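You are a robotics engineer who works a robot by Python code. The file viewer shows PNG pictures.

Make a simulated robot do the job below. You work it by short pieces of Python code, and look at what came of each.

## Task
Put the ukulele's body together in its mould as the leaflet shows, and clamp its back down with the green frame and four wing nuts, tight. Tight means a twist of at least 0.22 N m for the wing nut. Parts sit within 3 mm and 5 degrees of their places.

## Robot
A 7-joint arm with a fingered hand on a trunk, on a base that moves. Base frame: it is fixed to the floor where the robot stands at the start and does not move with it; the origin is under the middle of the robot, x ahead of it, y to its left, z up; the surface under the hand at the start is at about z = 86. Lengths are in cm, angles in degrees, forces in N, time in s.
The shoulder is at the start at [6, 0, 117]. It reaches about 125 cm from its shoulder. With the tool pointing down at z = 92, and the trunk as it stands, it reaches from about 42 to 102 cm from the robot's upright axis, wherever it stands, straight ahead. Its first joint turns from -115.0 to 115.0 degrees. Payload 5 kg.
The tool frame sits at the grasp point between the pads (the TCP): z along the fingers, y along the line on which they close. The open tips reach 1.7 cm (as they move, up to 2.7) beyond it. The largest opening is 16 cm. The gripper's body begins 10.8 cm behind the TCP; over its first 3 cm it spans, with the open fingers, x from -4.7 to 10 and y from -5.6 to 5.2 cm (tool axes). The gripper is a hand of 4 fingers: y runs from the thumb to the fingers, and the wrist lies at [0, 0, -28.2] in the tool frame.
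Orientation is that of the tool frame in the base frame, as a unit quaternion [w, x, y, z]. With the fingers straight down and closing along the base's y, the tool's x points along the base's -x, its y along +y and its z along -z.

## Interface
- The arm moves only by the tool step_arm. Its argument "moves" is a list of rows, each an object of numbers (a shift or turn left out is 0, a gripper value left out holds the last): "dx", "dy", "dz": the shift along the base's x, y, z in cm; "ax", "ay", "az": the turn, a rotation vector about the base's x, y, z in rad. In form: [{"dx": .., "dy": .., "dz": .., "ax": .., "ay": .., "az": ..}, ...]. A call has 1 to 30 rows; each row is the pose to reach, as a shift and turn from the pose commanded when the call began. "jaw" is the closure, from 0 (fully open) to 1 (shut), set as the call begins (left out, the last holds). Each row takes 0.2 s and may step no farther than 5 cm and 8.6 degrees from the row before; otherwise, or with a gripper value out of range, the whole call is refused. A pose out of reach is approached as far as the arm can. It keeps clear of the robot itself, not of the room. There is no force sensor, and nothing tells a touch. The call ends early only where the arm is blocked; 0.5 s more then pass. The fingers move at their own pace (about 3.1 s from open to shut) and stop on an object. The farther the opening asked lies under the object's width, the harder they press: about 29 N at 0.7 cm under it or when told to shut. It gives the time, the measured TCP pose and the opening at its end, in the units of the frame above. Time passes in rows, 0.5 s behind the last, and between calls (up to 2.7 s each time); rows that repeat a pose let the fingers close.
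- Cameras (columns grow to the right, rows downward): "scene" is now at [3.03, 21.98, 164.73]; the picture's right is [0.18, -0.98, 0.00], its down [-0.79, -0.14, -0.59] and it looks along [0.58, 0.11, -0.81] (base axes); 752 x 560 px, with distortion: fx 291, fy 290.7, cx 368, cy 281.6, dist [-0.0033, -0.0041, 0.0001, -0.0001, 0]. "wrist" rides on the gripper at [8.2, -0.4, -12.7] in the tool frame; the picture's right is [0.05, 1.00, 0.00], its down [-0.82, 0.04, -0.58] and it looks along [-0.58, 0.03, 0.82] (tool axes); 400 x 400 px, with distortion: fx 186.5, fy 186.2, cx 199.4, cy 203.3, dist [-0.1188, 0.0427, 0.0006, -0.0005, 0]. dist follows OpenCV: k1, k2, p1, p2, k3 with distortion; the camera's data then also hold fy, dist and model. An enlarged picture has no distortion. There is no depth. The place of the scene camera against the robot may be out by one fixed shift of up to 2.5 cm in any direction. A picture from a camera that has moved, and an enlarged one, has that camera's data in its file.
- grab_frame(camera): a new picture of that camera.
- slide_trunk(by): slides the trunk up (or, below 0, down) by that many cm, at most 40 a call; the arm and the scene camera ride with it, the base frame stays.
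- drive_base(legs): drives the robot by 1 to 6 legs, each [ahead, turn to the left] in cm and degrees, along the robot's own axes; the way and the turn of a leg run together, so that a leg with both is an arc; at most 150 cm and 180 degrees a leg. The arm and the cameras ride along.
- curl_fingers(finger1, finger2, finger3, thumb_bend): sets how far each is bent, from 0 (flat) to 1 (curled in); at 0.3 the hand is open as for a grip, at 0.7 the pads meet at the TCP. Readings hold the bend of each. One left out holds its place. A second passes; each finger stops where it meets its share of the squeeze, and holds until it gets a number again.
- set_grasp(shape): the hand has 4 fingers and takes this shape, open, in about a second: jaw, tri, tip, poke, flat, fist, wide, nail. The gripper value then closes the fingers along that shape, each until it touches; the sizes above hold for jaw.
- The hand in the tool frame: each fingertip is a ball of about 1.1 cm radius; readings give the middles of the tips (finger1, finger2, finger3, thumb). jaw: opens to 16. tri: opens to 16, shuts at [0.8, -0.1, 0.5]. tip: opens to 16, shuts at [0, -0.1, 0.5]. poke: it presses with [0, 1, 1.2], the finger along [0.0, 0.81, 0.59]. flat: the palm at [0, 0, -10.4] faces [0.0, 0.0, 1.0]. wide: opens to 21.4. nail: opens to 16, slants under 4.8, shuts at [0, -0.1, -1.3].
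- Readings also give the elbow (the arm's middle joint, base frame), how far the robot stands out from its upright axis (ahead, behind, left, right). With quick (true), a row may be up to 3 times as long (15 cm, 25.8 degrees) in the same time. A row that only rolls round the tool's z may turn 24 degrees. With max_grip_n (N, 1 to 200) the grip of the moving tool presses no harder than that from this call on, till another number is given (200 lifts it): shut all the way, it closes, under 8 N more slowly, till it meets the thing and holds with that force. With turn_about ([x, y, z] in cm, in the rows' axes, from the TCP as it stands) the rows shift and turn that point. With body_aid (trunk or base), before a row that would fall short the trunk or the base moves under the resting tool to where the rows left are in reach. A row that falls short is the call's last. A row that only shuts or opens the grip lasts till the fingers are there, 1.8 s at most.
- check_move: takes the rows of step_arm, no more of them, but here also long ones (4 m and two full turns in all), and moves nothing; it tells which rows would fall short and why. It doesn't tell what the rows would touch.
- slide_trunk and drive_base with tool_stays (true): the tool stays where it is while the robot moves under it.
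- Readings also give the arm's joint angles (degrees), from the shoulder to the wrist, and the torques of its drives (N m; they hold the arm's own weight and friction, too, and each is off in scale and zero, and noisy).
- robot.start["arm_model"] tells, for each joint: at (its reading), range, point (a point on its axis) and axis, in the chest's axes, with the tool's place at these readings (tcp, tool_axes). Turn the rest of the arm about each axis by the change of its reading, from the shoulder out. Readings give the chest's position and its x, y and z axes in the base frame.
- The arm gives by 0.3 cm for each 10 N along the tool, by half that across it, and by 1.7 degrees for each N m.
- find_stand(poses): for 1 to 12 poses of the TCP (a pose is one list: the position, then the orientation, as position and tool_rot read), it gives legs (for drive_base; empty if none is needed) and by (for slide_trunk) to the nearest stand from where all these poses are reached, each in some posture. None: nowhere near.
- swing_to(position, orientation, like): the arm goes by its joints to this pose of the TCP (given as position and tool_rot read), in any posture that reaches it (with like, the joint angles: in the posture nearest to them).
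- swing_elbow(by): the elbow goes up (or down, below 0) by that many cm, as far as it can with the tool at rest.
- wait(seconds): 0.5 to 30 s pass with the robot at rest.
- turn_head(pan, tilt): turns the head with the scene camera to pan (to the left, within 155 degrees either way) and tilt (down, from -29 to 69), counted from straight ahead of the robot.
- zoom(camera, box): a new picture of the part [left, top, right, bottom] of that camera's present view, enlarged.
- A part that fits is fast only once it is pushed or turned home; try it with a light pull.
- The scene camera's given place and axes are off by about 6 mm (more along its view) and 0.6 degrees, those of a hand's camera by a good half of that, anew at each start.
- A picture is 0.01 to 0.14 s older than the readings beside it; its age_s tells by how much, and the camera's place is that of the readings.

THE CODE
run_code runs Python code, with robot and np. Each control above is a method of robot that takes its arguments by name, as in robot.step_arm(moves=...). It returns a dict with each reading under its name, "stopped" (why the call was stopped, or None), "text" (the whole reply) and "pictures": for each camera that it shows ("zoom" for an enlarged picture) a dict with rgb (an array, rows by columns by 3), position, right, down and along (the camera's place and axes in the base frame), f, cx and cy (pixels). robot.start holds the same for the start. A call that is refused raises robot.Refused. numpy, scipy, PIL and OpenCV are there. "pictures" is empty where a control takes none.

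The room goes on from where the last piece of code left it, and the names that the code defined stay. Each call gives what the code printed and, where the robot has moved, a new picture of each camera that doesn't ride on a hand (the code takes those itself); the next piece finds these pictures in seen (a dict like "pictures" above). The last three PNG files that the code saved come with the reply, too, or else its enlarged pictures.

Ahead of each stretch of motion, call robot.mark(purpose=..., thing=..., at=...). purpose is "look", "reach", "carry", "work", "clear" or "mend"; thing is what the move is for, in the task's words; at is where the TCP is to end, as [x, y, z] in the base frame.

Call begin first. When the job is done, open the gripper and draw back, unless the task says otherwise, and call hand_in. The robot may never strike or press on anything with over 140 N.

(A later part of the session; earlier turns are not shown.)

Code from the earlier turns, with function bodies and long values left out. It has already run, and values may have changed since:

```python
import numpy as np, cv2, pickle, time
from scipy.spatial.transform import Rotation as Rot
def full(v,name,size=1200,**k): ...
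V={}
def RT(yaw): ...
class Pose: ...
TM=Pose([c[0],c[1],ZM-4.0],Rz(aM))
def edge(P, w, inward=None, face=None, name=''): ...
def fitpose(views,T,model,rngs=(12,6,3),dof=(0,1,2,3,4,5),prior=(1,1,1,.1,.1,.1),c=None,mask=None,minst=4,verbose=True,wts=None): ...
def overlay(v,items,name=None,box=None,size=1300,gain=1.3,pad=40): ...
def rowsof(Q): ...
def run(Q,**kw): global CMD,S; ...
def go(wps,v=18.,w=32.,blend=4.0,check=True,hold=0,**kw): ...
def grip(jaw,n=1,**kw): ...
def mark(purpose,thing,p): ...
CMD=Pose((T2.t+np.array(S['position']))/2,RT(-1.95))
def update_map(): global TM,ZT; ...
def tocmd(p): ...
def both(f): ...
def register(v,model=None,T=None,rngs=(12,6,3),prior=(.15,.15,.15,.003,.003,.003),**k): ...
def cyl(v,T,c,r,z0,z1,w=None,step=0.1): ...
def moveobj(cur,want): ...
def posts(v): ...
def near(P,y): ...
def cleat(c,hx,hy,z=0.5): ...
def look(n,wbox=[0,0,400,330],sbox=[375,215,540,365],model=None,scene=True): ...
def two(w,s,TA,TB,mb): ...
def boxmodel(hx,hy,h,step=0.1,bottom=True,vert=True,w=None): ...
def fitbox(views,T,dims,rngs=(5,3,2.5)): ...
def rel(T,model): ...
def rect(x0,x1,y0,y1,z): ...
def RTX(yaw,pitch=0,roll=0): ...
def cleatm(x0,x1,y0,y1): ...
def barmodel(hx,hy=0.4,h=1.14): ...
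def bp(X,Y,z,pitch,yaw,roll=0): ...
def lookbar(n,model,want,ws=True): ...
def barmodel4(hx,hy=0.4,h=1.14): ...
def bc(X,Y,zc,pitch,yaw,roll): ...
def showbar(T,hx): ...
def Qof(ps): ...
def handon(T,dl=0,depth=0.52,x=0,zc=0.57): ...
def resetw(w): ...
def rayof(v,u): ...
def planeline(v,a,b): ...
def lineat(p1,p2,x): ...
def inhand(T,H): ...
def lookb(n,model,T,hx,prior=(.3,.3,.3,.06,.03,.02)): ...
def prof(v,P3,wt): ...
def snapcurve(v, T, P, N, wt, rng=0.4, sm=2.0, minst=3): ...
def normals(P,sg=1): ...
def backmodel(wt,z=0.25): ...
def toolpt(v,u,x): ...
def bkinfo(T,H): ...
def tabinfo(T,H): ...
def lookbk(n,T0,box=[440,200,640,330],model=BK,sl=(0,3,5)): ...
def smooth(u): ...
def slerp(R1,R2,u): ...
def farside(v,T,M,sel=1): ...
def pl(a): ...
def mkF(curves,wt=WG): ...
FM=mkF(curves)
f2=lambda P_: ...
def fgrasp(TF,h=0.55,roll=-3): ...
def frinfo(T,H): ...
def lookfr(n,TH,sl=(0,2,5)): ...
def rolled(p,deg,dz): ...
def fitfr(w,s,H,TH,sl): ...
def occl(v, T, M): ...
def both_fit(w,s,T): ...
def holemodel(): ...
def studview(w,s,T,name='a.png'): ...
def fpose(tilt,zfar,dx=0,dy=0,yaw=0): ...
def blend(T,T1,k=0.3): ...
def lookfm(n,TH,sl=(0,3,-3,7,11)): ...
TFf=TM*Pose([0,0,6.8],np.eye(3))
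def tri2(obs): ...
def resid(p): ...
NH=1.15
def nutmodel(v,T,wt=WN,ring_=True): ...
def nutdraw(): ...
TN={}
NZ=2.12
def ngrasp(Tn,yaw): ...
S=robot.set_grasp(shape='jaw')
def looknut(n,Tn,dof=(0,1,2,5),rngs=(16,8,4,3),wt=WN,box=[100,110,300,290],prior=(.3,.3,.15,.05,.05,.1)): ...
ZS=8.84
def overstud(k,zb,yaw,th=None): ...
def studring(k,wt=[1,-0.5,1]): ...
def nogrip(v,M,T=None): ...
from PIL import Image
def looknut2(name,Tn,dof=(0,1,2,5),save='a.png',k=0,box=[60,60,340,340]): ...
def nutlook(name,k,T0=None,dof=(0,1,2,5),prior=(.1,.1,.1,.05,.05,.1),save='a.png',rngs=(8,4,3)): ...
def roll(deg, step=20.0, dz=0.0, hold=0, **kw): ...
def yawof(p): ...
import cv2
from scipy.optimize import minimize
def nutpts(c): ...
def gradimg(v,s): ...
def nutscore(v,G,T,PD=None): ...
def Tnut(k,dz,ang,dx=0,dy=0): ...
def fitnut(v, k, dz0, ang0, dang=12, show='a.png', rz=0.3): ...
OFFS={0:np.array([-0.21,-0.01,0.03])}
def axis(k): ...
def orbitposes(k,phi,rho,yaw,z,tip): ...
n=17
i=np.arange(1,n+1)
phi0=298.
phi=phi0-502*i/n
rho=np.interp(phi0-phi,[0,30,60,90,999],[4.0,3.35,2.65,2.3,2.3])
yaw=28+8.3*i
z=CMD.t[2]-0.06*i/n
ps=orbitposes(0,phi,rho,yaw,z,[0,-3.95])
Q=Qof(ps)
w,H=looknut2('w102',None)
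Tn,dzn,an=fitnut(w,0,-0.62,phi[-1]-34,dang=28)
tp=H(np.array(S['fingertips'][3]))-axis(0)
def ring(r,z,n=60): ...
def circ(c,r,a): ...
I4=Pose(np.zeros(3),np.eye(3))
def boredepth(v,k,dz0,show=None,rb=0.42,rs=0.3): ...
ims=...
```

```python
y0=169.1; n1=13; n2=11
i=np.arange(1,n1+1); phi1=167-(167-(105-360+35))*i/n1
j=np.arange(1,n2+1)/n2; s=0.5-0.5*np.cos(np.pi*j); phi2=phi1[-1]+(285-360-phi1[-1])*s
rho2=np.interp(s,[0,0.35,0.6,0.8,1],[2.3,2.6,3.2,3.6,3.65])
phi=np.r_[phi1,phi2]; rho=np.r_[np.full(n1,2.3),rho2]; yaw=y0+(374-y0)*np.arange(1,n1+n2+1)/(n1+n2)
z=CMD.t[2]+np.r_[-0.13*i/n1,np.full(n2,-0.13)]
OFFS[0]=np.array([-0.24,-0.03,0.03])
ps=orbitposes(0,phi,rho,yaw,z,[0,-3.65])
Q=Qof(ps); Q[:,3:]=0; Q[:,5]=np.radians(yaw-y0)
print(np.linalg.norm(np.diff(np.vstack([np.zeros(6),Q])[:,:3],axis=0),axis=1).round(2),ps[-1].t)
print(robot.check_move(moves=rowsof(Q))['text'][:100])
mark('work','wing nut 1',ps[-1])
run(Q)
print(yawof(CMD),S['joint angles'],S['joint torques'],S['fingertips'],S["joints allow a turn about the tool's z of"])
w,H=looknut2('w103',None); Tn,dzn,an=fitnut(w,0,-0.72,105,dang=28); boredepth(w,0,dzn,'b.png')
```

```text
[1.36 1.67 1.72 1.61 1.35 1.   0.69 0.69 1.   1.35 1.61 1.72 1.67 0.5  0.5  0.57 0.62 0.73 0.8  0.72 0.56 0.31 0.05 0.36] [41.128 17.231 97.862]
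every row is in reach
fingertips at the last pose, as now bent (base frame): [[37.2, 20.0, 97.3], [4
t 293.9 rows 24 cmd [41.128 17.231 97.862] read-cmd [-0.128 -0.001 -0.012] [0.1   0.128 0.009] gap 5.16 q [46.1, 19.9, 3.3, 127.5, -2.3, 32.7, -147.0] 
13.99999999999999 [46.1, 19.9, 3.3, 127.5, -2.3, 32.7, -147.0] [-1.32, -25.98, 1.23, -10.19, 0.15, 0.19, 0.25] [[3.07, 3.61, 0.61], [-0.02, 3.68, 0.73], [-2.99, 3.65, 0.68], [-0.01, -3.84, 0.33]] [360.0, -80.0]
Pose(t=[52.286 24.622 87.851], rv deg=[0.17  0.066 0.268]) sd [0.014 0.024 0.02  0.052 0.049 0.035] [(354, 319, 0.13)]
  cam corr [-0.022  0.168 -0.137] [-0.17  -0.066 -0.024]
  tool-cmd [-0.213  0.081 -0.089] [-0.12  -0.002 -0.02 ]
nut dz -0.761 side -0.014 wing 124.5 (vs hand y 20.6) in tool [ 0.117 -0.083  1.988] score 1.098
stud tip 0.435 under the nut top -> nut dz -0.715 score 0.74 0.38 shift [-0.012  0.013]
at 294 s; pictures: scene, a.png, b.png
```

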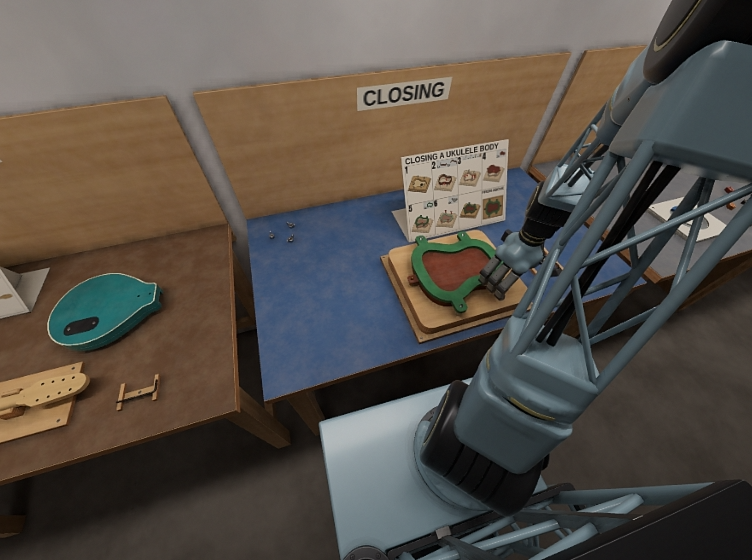

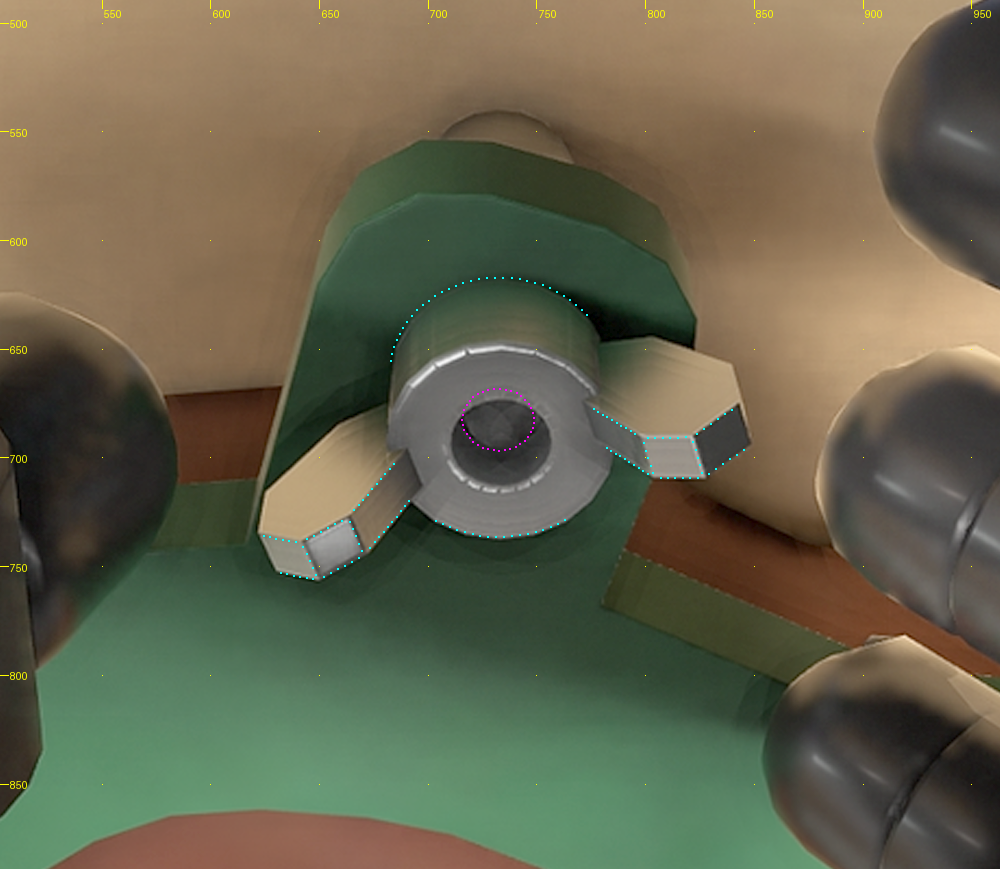

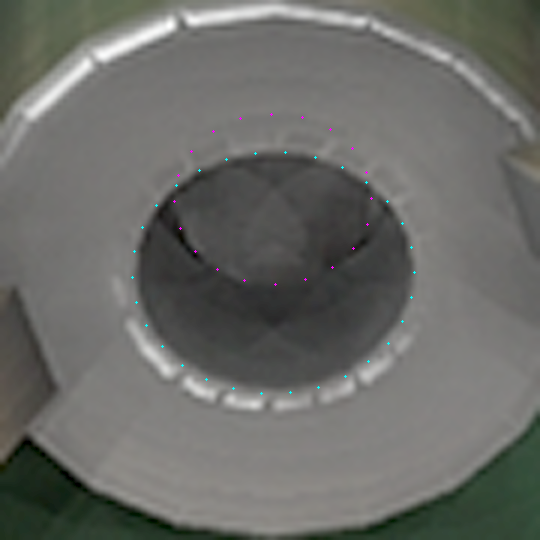

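```python
p=Pose(CMD.t+[-0.05,-0.04,0.03],RT(34.5))
mark('reach','wing nut 1',p)
go([p],w=40)
grip(0.81,3,max_grip_n=12)
print(S['fingertips'],S['joint torques'])
mark('work','wing nut 1',Pose(CMD.t+[0,0,-0.08],CMD.R))
roll(240,step=20,dz=-0.08)
def nutstate(name,k,dz0,ang=None,dang=28,show='a.png'):
    print('yaw %.1f'%yawof(CMD),'J7',S['joint angles'][6],'tau7',S['joint torques'][6],'tips',S['fingertips'][1],S['fingertips'][3],S["joints allow a turn about the tool's z of"])
    w,H=looknut2(name,None); T,dz,an=fitnut(w,k,dz0,yawof(CMD)+90 if ang is None else ang,dang=dang,show=show,rz=0.2)
    return w,H,T,dz,an
w,H,Tn,dzn,an=nutstate('w104',0,-0.8)
```

```text
t 295.1 rows 5 cmd [41.078 17.191 97.892] read-cmd [-0.178 -0.031 -0.012] [-0.034  0.109  0.051] gap 5.16 q [50.5, 20.0, 8.3, 127.4, -5.6, 33.0, -164.5] 
t 296.6 rows 3 cmd [41.078 17.191 97.892] read-cmd [-0.048 -0.101 -0.022] [ 0.075  0.143 -0.168] gap 3.32 q [50.5, 20.1, 8.3, 127.3, -5.6, 33.0, -164.3] 
tips [[3.03, 2.21, 0.49], [0.01, 3.03, 0.69], [-3.03, 2.14, 0.5], [-0.01, -2.84, 0.33]] bend [0.65, 0.6, 0.65, 0.61]
[[3.03, 2.21, 0.49], [0.01, 3.03, 0.69], [-3.03, 2.14, 0.5], [-0.01, -2.84, 0.33]] [-1.38, -26.19, 2.19, -8.09, 0.34, 0.89, 0.17]
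t 299.5 rows 12 cmd [41.078 17.191 97.812] read-cmd [-0.068  0.149  0.028] [0.361 0.036 0.069] gap 3.25 q [2.9, 27.4, -47.5, 127.4, 33.2, 38.5, 39.2] 
yaw 154.5 J7 39.2 tau7 0.09 tips [0.01, 3.03, 0.69] [0.01, -2.87, 0.39] [160.0, -300.0]
Pose(t=[52.343 24.697 87.769], rv deg=[ 0.127 -0.215  0.237]) sd [0.05  0.02  0.021 0.061 0.194 0.032] [(204, 203, 0.16)]
  cam corr [ 0.039  0.068 -0.025] [-0.128  0.214  0.006]
  tool-cmd [-0.186  0.068  0.064] [0.053 0.232 0.041]
nut dz -0.736 side 0.009 wing 246.2 (vs hand y 1.7) in tool [-0.02   0.084  2.065] score 1.004
at 299 s; pictures: scene, a.png
```

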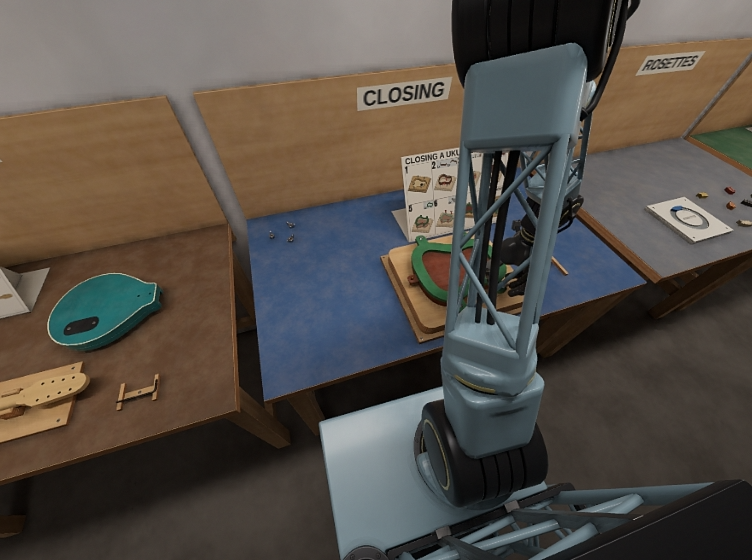

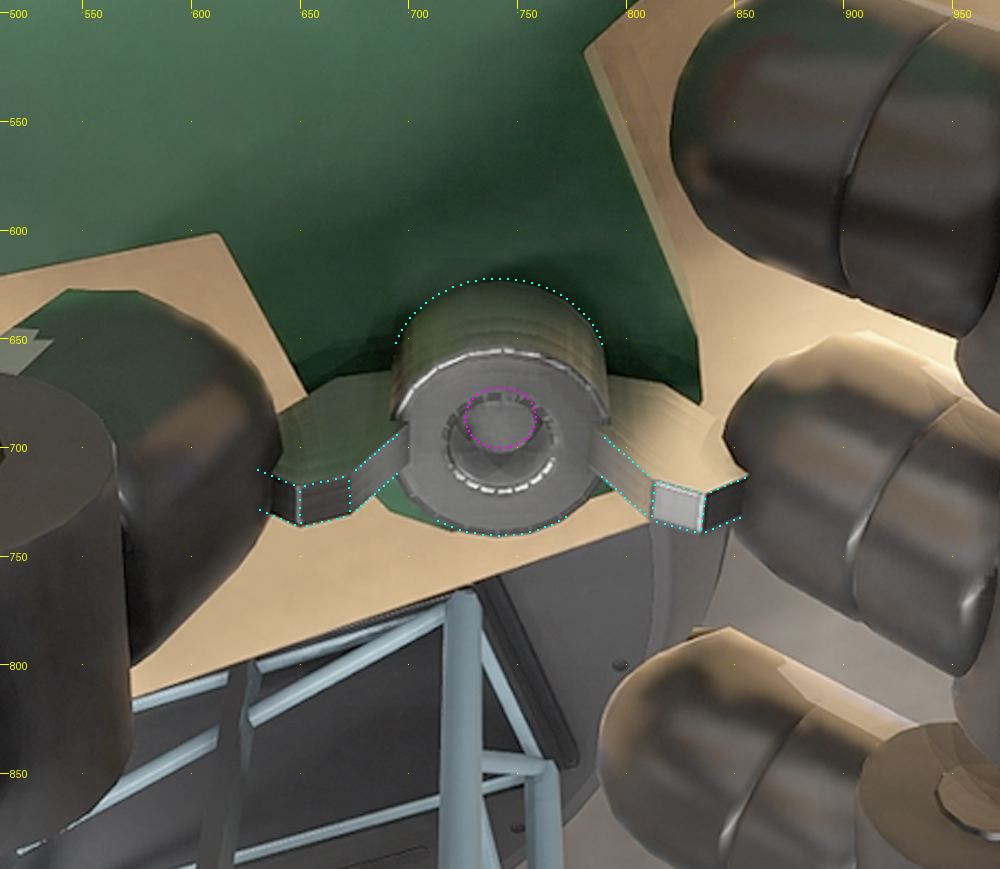

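```python
mark('work','wing nut 1',CMD)
roll(60,step=12,dz=-0.02)
w,H,Tn,dzn,an=nutstate('w105',0,-0.8)
boredepth(w,0,dzn,'b.png');
```

```text
t 301.0 rows 5 cmd [41.078 17.191 97.792] read-cmd [-0.048  0.049  0.068] [ 0.   -0.    0.12] gap 3.23 q [-7.5, 34.9, -61.7, 127.4, 46.0, 44.3, 87.7] 
yaw 94.5 J7 87.7 tau7 0.14 tips [0.01, 3.03, 0.69] [0.01, -2.87, 0.39] [100.0, -360.0]
Pose(t=[52.313 24.756 87.77 ], rv deg=[ 0.112 -0.135  0.202]) sd [0.021 0.009 0.022 0.044 0.057 0.028] [(373, 342, 0.16)]
  cam corr [ 0.048 -0.005 -0.008] [-0.112  0.135  0.042]
  tool-cmd [-0.156 -0.051  0.065] [-0.112  0.135  0.102]
nut dz -0.819 side -0.003 wing 185.9 (vs hand y 1.3) in tool [-0.056  0.09   2.13 ] score 0.845
stud tip 0.360 under the nut top -> nut dz -0.790 score 1.88 0.48 shift [-0.018  0.038]
at 301 s; pictures: scene, a.png, b.png
```

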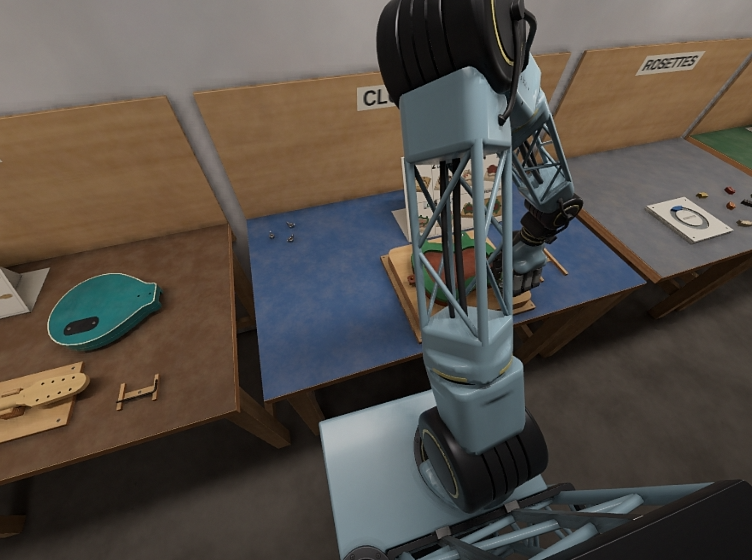

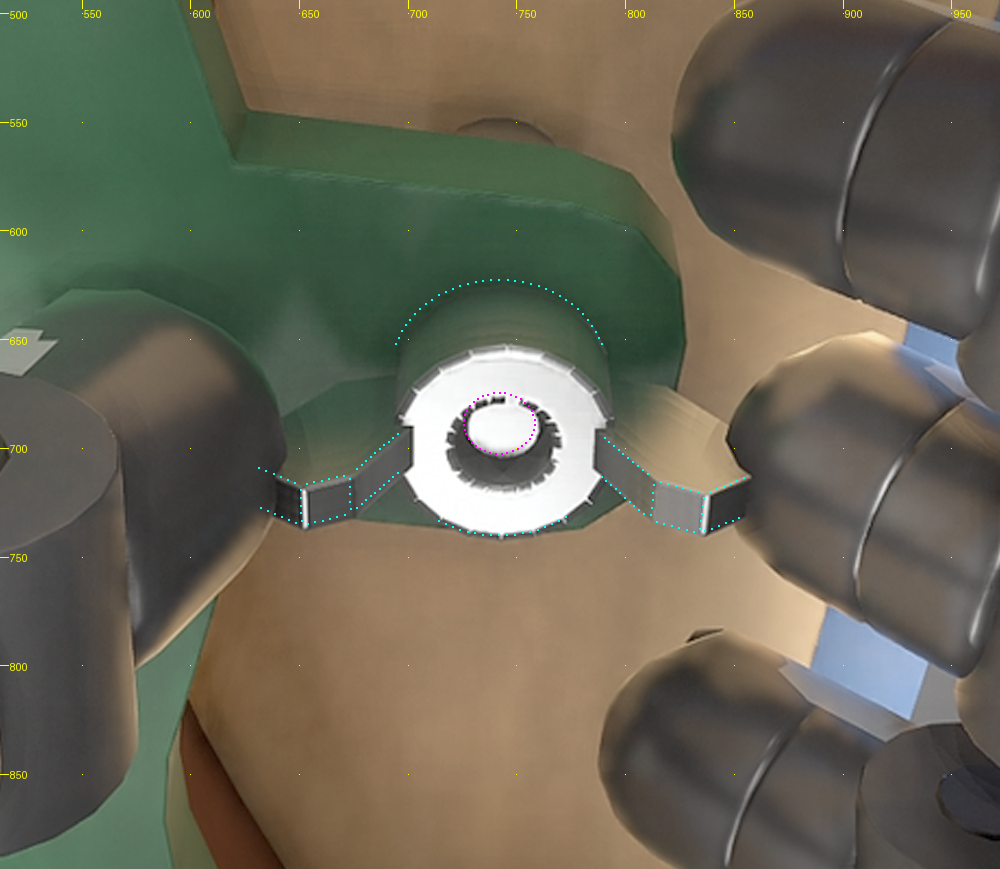

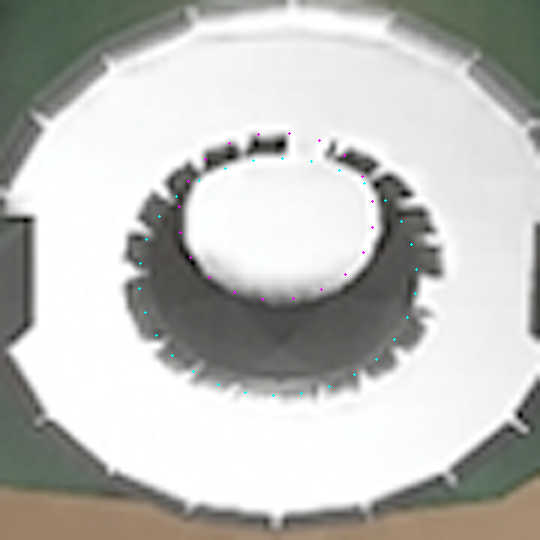

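```python
mark('work','wing nut 1',CMD)
roll(45,step=9,dz=-0.02)
w,H,Tn,dzn,an=nutstate('w106',0,-0.82)
if abs((an-yawof(CMD)-90+90)%180-90)<2.2:
    roll(45,step=9,dz=-0.01)
    w,H,Tn,dzn,an=nutstate('w107',0,-0.82)
```

```text
t 302.4 rows 5 cmd [41.078 17.191 97.772] read-cmd [-0.108 -0.071 -0.022] [-0.256  0.008 -0.214] gap 3.29 q [-12.8, 42.5, -70.7, 127.5, 54.8, 51.1, 125.3] 
yaw 49.5 J7 125.3 tau7 -0.09 tips [0.01, 3.03, 0.69] [0.01, -2.87, 0.39] [60.0, -360.0]
Pose(t=[52.329 24.744 87.699], rv deg=[ 0.201 -0.044  0.223]) sd [0.014 0.015 0.013 0.036 0.033 0.029] [(455, 427, 0.15)]
  cam corr [-0.012  0.045  0.071] [-0.201  0.044  0.021]
  tool-cmd [-0.221 -0.079  0.085] [-0.329  0.047 -0.086]
nut dz -0.856 side -0.034 wing 141.7 (vs hand y 2.3) in tool [-0.043  0.112  2.166] score 0.956
t 303.8 rows 5 cmd [41.078 17.191 97.762] read-cmd [-0.248 -0.111  0.108] [-0.229 -0.009 -0.258] gap 3.26 q [-15.9, 50.6, -77.9, 127.5, 61.9, 58.8, 164.4] 
yaw 4.5 J7 164.4 tau7 0.09 tips [0.01, 3.03, 0.69] [0.01, -2.87, 0.39] [10.0, -360.0]
Pose(t=[52.253 24.734 87.828], rv deg=[ 0.157 -0.102  0.4  ]) sd [0.015 0.03  0.02  0.062 0.046 0.041] [(358, 310, 0.15)]
  cam corr [ 0.058  0.098 -0.061] [-0.158  0.102 -0.157]
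  tool-cmd [-0.228 -0.061  0.027] [-0.272  0.097 -0.285]
nut dz -0.820 side -0.012 wing 97.2 (vs hand y 3.0) in tool [0.016 0.079 2.062] score 1.081
at 304 s; pictures: scene, a.png
```

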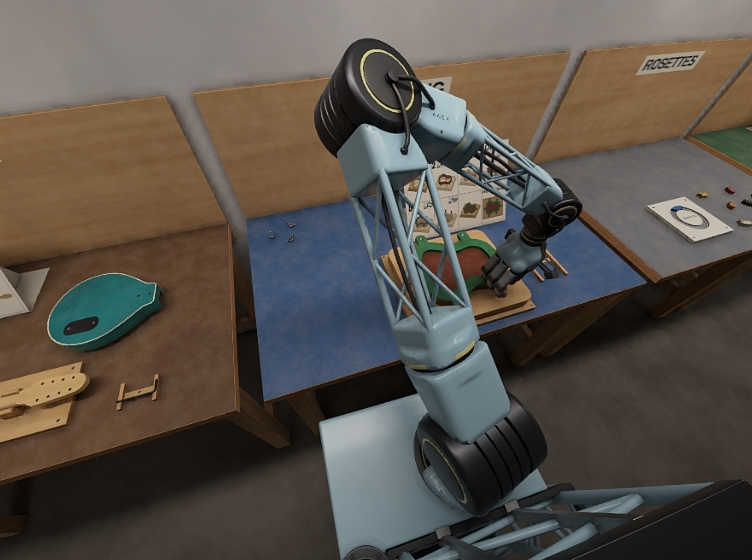

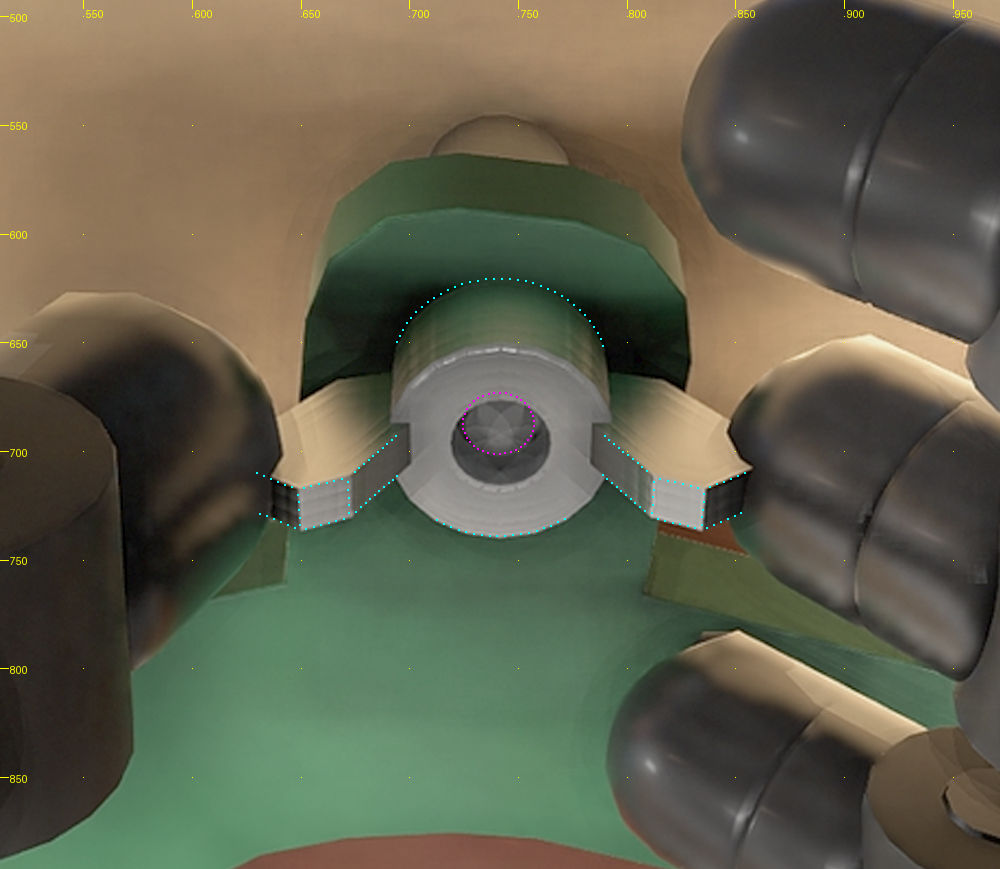

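```python
boredepth(V['w107'],0,-0.82,'b.png'); boredepth(V['w106'],0,-0.82)
r=robot.zoom(camera='scene',box=[405,222,530,315]); Image.fromarray(r['pictures']['zoom']['rgb']).resize((1300,968),Image.LANCZOS).save('a.png')
w=V['w107']; Tf=fitpose([w],TFf,nogrip(w,FM,TFf),rngs=(6,3),prior=(.2,.2,.2,.02,.02,.02)); print(TM.inv()*Tf, TM.inv()*TFf)
```

```text
stud tip 0.320 under the nut top -> nut dz -0.830 score 0.82 0.46 shift [-0.013  0.013]
stud tip 0.410 under the nut top -> nut dz -0.740 score 0.85 0.41 shift [-0.03  -0.017]
Pose(t=[52.35  24.704 94.487], rv deg=[0.059 0.161 0.295]) sd [0.022 0.006 0.016 0.081 0.045 0.076] [(232, 231, 0.1)]
Pose(t=[ 0.055 -0.01   6.78 ], rv deg=[0.06  0.161 0.051]) Pose(t=[0.  0.  6.8], rv deg=[0. 0. 0.])
at 304 s; pictures: b.png, a.png
```

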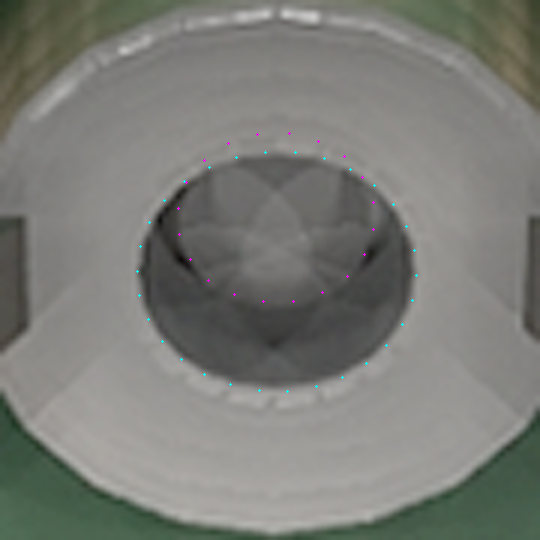

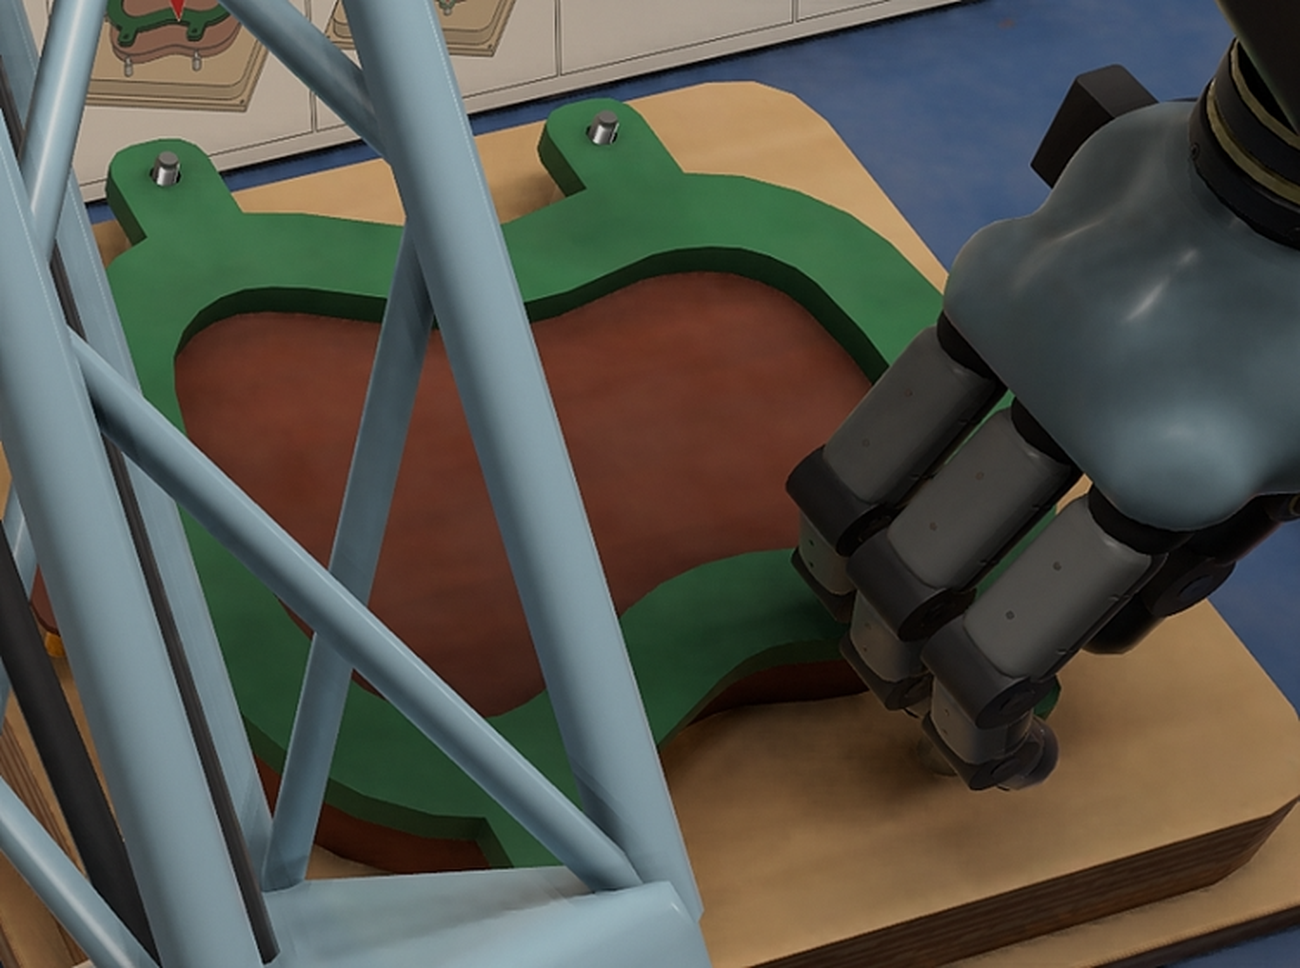

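```python
def flyQ(pts,dyaw=0.,v=20.,wmax=80.,span=(0.0,1.0),blend=3.,acc=0.5,nmin=3):
    P=[CMD.t.copy()]+[np.array(p,float) for p in pts]; D=[P[0]]
    for i in range(1,len(P)-1):
        a=P[i]-P[i-1]; b=P[i+1]-P[i]; la,lb=np.linalg.norm(a),np.linalg.norm(b); bl=blend[i-1] if np.ndim(blend) else blend
        A=P[i]-a/la*min(bl,la*0.5); B=P[i]+b/lb*min(bl,lb*0.5)
        for u in np.linspace(0,1,15): D.append((1-u)**2*A+2*u*(1-u)*P[i]+u*u*B)
    D.append(P[-1]); D=np.array(D); s=np.r_[0,np.cumsum(np.linalg.norm(np.diff(D,axis=0),axis=1))]; L=s[-1]
    Tt=max(L/v+acc,1.3*abs(dyaw)/wmax/(span[1]-span[0])); n=max(nmin,int(np.ceil(Tt/0.2))); tt=np.linspace(0,1,401)
    def prof(t0,t1,r):
        x=np.clip(np.minimum(tt-t0,t1-tt)/r,0,1); c=np.cumsum(x*x*(3-2*x)); return c/c[-1]
    u=np.arange(1,n+1)/n; ss=np.interp(u,tt,prof(0,1,min(0.45,acc/(n*0.2))))*L; yy=np.interp(u,tt,prof(span[0],span[1],0.2*(span[1]-span[0])))*dyaw
    Q=np.zeros((n,6))
    for c in range(3): Q[:,c]=np.interp(ss,s,D[:,c])-CMD.t[c]
    Q[:,5]=np.radians(yy); return Q
def flyrun(Q,**kw):
    d=np.diff(np.vstack([np.zeros(6),Q]),axis=0); big=np.degrees(abs(d[:,5])).max()>8.5 or np.linalg.norm(d[:,:3],axis=1).max()>4.95
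    print('rows',len(Q),'max step',np.linalg.norm(d[:,:3],axis=1).max().round(2),np.degrees(abs(d[:,5])).max().round(1))
    c=robot.check_move(moves=rowsof(Q))
    if not c.get('every row is in reach',False) and 'every row is in reach' not in c['text']: print(c['text']); raise RuntimeError('reach')
    if big: kw['quick']=True
    return run(Q,**kw)
NUTS={0:dict(wing=97.2,turns=4.06)}
g=tocmd(ngrasp(TN[1],45.8)); print(g.t)
Q=flyQ([CMD.t+[0,0,5.5],[g.t[0]-9,g.t[1]-11,102.0],g.t+[0,0,3]],dyaw=360+45.8-4.5,v=20,wmax=90,span=(0.03,0.92),blend=[3,6],acc=1.0)
print(np.c_[Q[:,:3]+CMD.t,np.degrees(Q[:,5])].round(1)); print(robot.check_move(moves=rowsof(Q[:30]))['text'][:300])
```

```text
[88.618 74.26  87.951]
[[ 41.1  17.2  97.9   0. ]
 [ 41.1  17.2  98.6   0.5]
 [ 41.1  17.2 100.1   3.5]
 [ 41.4  17.6 102.3  10.4]
 [ 43.   19.5 103.2  21.6]
 [ 44.9  21.8 103.1  36.4]
 [ 46.8  24.  103.1  53.2]
 [ 48.7  26.3 103.   70.3]
 [ 50.6  28.5 103.   87.3]
 [ 52.4  30.8 102.9 104.4]
 [ 54.3  33.  102.8 121.5]
 [ 56.2  35.3 102.8 138.6]
 [ 58.1  37.5 102.7 155.7]
 [ 60.   39.8 102.6 172.7]
 [ 61.8  42.  102.6 189.8]
 [ 63.7  44.3 102.5 206.9]
 [ 65.6  46.5 102.5 224. ]
 [ 67.5  48.8 102.4 241.1]
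 [ 69.4  51.  102.3 258.1]
 [ 71.2  53.2 102.3 275.2]
 [ 73.1  55.5 102.2 292.3]
 [ 75.   57.7 102.2 309.4]
 [ 76.9  60.  102.  326.5]
 [ 78.7  62.2 101.4 343.5]
 [ 80.5  64.3 100.4 360.5]
 [ 82.1  66.3  98.9 376.1]
 [ 83.6  68.1  97.2 388.3]
 [ 85.   69.9  95.4 396.3]
 [ 86.4  71.6  93.6 400.3]
 [ 87.5  73.   92.3 401.3]
 [ 88.3  73.8  91.4 401.3]
 [ 88.6  74.2  91.  401.3]
 [ 88.6  74.3  91.  401.3]]
Traceback (most recent call last):
  File "code177", line 25, in <module>
    print(np.c_[Q[:,:3]+CMD.t,np.degrees(Q[:,5])].round(1)); print(robot.check_move(moves=rowsof(Q[:30]))['text'][:300])
                                                                   ~~~~~~~~~~~~~~~~^^^^^^^^^^^^^^^^^^^^^^
Refused: 6.98639 is not a number from -6.98132 to 6.98132
at 304 s; pictures: none, as the robot has not moved
```

```python
Q=flyQ([CMD.t+[0,0,5.5],[g.t[0]-9,g.t[1]-11,102.0],g.t+[0,0,3]],dyaw=399.5,v=20,wmax=100,span=(0.05,0.93),blend=[3,6],acc=1.0)
print(len(Q))
mark('reach','wing nut 2',g)
flyrun(Q,jaw=0.675)
print(yawof(CMD),S['joint angles'],S['fingertips'])
w,T,H=looknut('108',TN[1]); print(T.t,TN[1].t,np.degrees(np.arctan2(T.R[1,0],T.R[0,0])))
```

```text
30
rows 30 max step 3.28 18.9
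t 310.2 rows 30 cmd [88.618 74.26  90.951] read-cmd [-0.158  0.16   0.009] [-0.192  0.17  -0.206] gap 5.11 q [-11.5, 57.5, 10.4, 65.8, -10.6, 57.7, -112.9] 
43.99999999999999 [-11.5, 57.5, 10.4, 65.8, -10.6, 57.7, -112.9] [[3.04, 3.57, 0.58], [0.04, 3.66, 0.64], [-3.02, 3.59, 0.61], [-0.01, -3.74, 0.47]]
Pose(t=[88.574 74.292 85.864], rv deg=[  0.      0.    136.178]) sd [0.028 0.031 0.076 0.    0.    0.234] [(122, 122, 0.27)]
nut base in tool [-0.137 -0.124  5.144] axis [ 0.1 -0. ] wing dir 2.3
[88.574 74.292 85.864] [88.5   74.13  85.901] 136.17778478409463
at 310 s; pictures: scene, a.png
```

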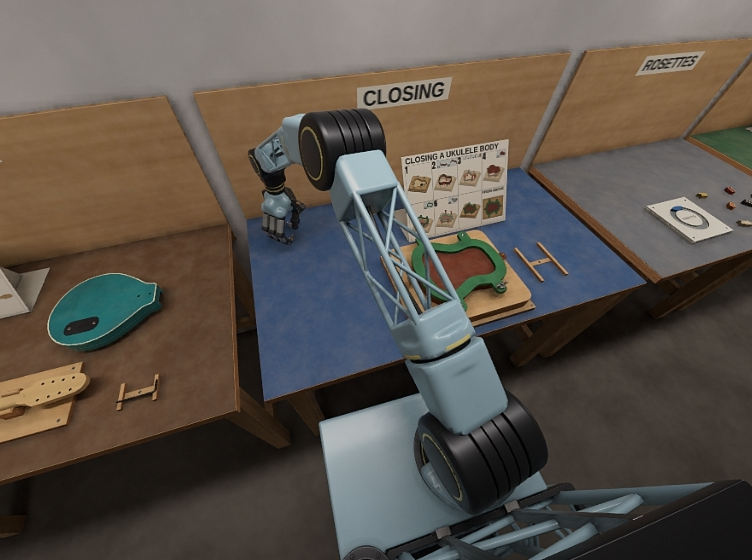

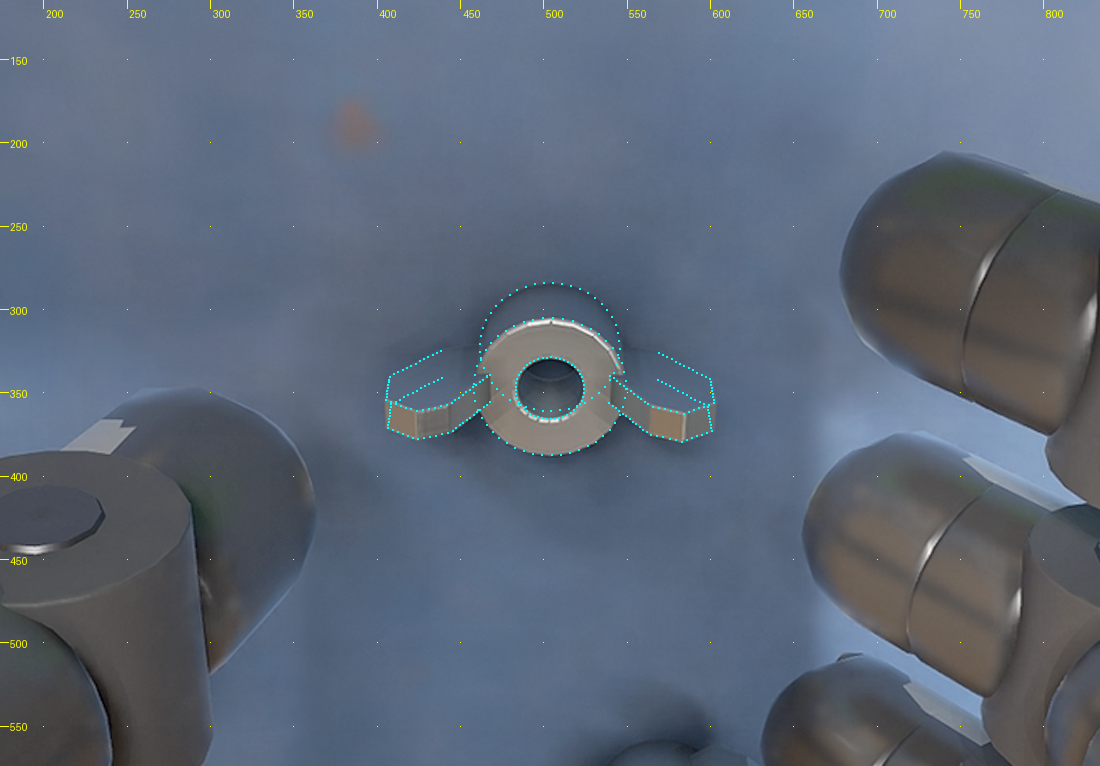

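```python
yw=np.degrees(np.arctan2(T.R[1,0],T.R[0,0]))-90
R=RT(yw); want=Pose(T([0,0,NZ])-R@[-0.02,-0.04,0],R); p=moveobj(H,want); p=Pose(p.t,R); print(p.t)
mark('reach','wing nut 2',p)
go([p],v=8)
grip(0.81,4,max_grip_n=8)
print(S['fingertips'])
w,T,H=looknut('109',T); TH=H.inv()*T
```

```text
[88.754 74.279 87.927]
t 311.4 rows 3 cmd [88.754 74.279 87.927] read-cmd [-0.084  0.021  0.053] [-0.361 -0.029 -0.172] gap 5.11 q [-11.3, 59.8, 10.7, 65.5, -11.5, 55.9, -114.7] 
t 312.7 rows 4 cmd [88.754 74.279 87.927] read-cmd [-0.084  0.001  0.063] [-0.361 -0.029 -0.172] gap 3.63 q [-11.3, 59.7, 10.7, 65.5, -11.4, 55.9, -114.7] 
tips [[3.05, 2.53, 0.51], [-0.06, 3.01, 0.7], [-2.98, 2.43, 0.55], [0.03, -3.07, 0.32]] bend [0.63, 0.6, 0.63, 0.61]
[[3.05, 2.53, 0.51], [-0.06, 3.01, 0.7], [-2.98, 2.43, 0.55], [0.03, -3.07, 0.32]]
Pose(t=[88.592 74.337 85.897], rv deg=[  0.      0.    137.652]) sd [0.025 0.028 0.059 0.    0.    0.242] [(117, 116, 0.31)]
nut base in tool [-0.094  0.06   2.114] axis [ 0.1 -0.1] wing dir 1.6
at 313 s; pictures: scene, a.png
```

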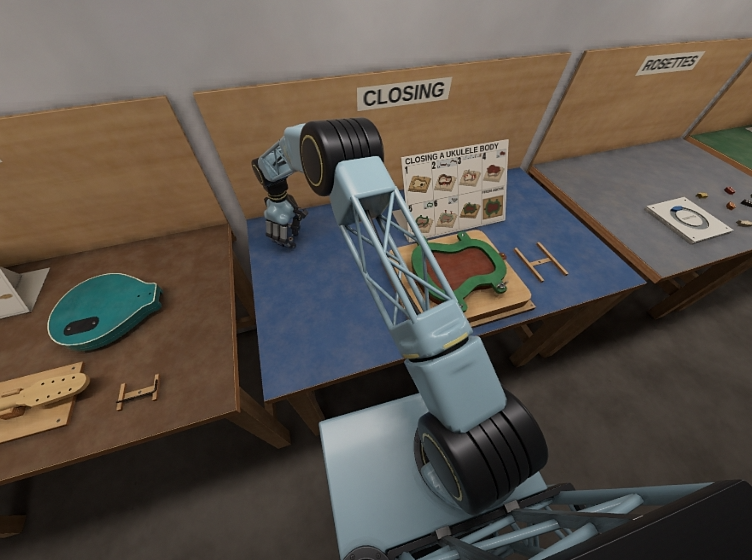

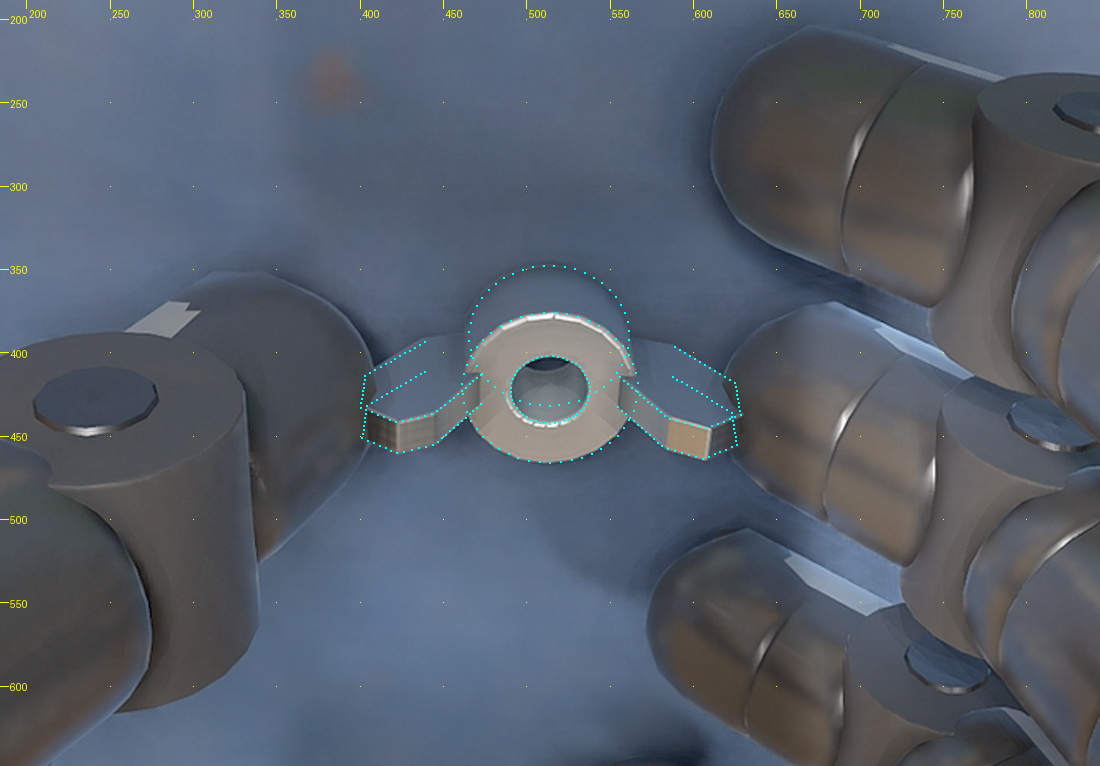

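```python
h=tocmd(overstud(1,ZS+2.2,50)); print(h.t)
Q=flyQ([CMD.t+[0,0,7],[h.t[0]+9,h.t[1]+20,102.5],h.t+[0.6,1.5,1.4],h.t],dyaw=50-yawof(CMD),v=18,span=(0.2,0.8),blend=[3,8,2],acc=1.1)
mark('carry','wing nut 2',tocmd(overstud(1,ZS-0.35,50)))
flyrun(Q)
print(S['fingertips'],S['joint angles'])
w,H=looknut2('w110',None)
def heldfit(v,T0,dof=(0,1,3,4,5),sig=(.2,.2,.05,.1,.1,.1)):
    dof=list(dof); sig=np.array(sig)
    def mk(x):
        d=np.zeros(6); d[dof]=x; c=np.array([0,0,1.55]); Rr=Rot.from_rotvec(d[3:]).as_matrix(); return T0*Pose(d[:3]+c-Rr@c,Rr)
    x=np.zeros(len(dof))
    for sg,st in ((3.0,0.06),(1.8,0.04),(1.0,0.02)):
        G=gradimg(v,sg); PD=nutpts(mk(x).inv()(v.pos))
        x=minimize(lambda x:-nutscore(v,G,mk(x),PD)+0.01*np.sum((x/sig[dof])**2),x,method='Nelder-Mead',options=dict(initial_simplex=x+np.vstack([np.zeros(len(dof)),np.eye(len(dof))*st]),xatol=1e-3,fatol=1e-5)).x
    print('held fit',x.round(3),'score %.2f'%nutscore(v,G,mk(x))); return mk(x)
def studfit(v,k):
    G=gradimg(v,1.0); a=np.linspace(0,2*np.pi,40,endpoint=False); c=axis(k)
    b=max((nutscore(v,G,I4,circ(c+[x,y,0],0.3,a)),x,y) for x in np.arange(-.15,.151,.01) for y in np.arange(-.15,.151,.01)); print('stud tip vs model',np.round(b,3)); return np.array([b[1],b[2],0])
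def shownut(v,T,k,name='a.png',ds=np.zeros(3)):
    u=v.proj(T([0,0,1])); P,_=nutpts(T.inv()(v.pos)); overlay(v,[(T,[edge(P,[1,1,1],np.tile([0,0,1.],(len(P),1)))]),(Pose(TM.t+ds,TM.R),studring(k))],name,box=[u[0]-230,u[1]-230,u[0]+230,u[1]+170],size=1000,gain=1.5)
T=heldfit(w,H*TH); ds=studfit(w,1); r_=H.inv()*T
print('nut vs stud',T.t-axis(1)-ds,'in tool',r_.t,'tilt',np.degrees(T.R[:2,2])); shownut(w,T,1,ds=ds)
```

```text
[ 66.44   31.723 100.791]
rows 21 max step 3.59 0.4
t 317.2 rows 21 cmd [ 66.44   31.723 100.791] read-cmd [-0.19  -0.173  0.029] [ 0.055  0.152 -0.202] gap 3.26 q [26.4, 29.5, 11.9, 105.8, -8.3, 45.6, -151.8] 
[[2.95, 2.22, 0.59], [-0.06, 3.01, 0.7], [-3.01, 2.09, 0.51], [0.01, -2.91, 0.35]] [26.4, 29.5, 11.9, 105.8, -8.3, 45.6, -151.8]
Pose(t=[52.412 24.731 87.68 ], rv deg=[0.089 0.303 0.55 ]) sd [0.032 0.034 0.033 0.11  0.093 0.059] [(194, 193, 0.16)]
  cam corr [-0.255 -0.023  0.073] [-0.089 -0.303 -0.306]
  tool-cmd [-0.388 -0.202  0.156] [-0.06  -0.227 -0.407]
held fit [ 0.008  0.023 -0.014  0.015 -0.014] score 0.99
stud tip vs model [ 0.667 -0.06  -0.15 ]
nut vs stud [-0.118 -0.004  2.286] in tool [-0.093  0.045  2.114] tilt [-1.36  -0.204]
at 317 s; pictures: scene, a.png
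```

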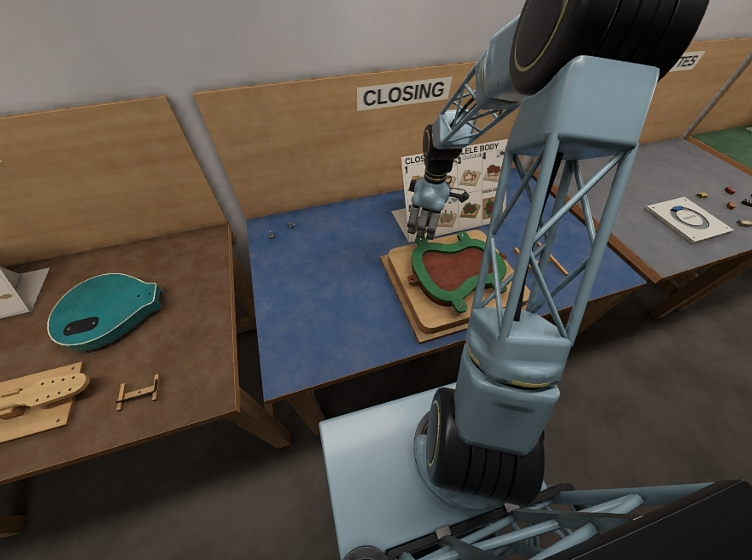

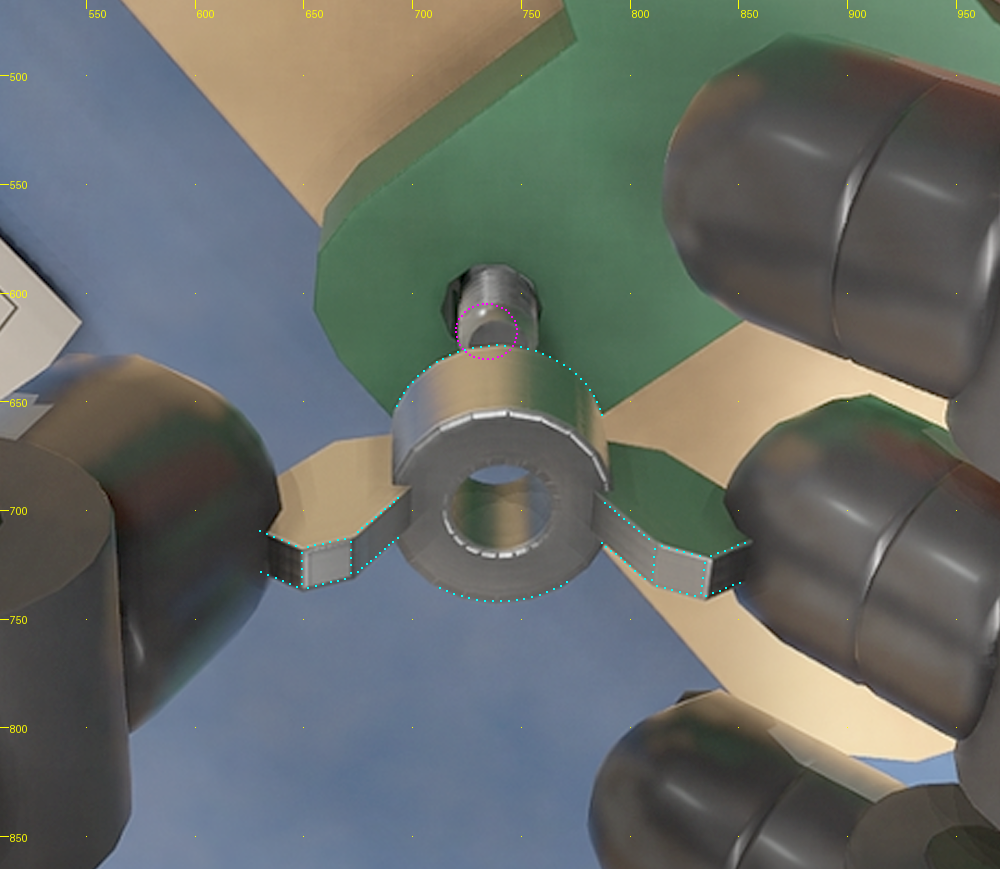

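```python
TH=r_
p=Pose(CMD.t+[0.135,0.16,-2.0],CMD.R)
go([Pose(p.t+[0,0,0.8],p.R),p],v=5,blend=0.4)
w,H=looknut2('w111',None); T=heldfit(w,H*TH); r_=H.inv()*T
print('nut vs stud',T.t-axis(1),'in tool',r_.t,'tilt',np.degrees(T.R[:2,2])); shownut(w,T,1)
```

```text
t 318.3 rows 4 cmd [66.575 31.883 98.791] read-cmd [-0.175 -0.113  0.219] [-0.201  0.159 -0.202] gap 3.26 q [25.9, 31.0, 11.7, 106.3, -8.9, 43.7, -151.0] 
Pose(t=[52.365 24.627 87.751], rv deg=[-0.     0.353  0.562]) sd [0.027 0.034 0.032 0.118 0.089 0.067] [(161, 161, 0.13)]
  cam corr [-0.218  0.037  0.011] [ 0.001 -0.353 -0.318]
  tool-cmd [-0.33  -0.092  0.204] [-0.099 -0.273 -0.419]
held fit [-0.003  0.004 -0.006  0.003  0.003] score 1.00
nut vs stud [0.026 0.113 0.335] in tool [-0.099  0.037  2.114] tilt [-1.764 -0.329]
at 318 s; pictures: scene, a.png
```

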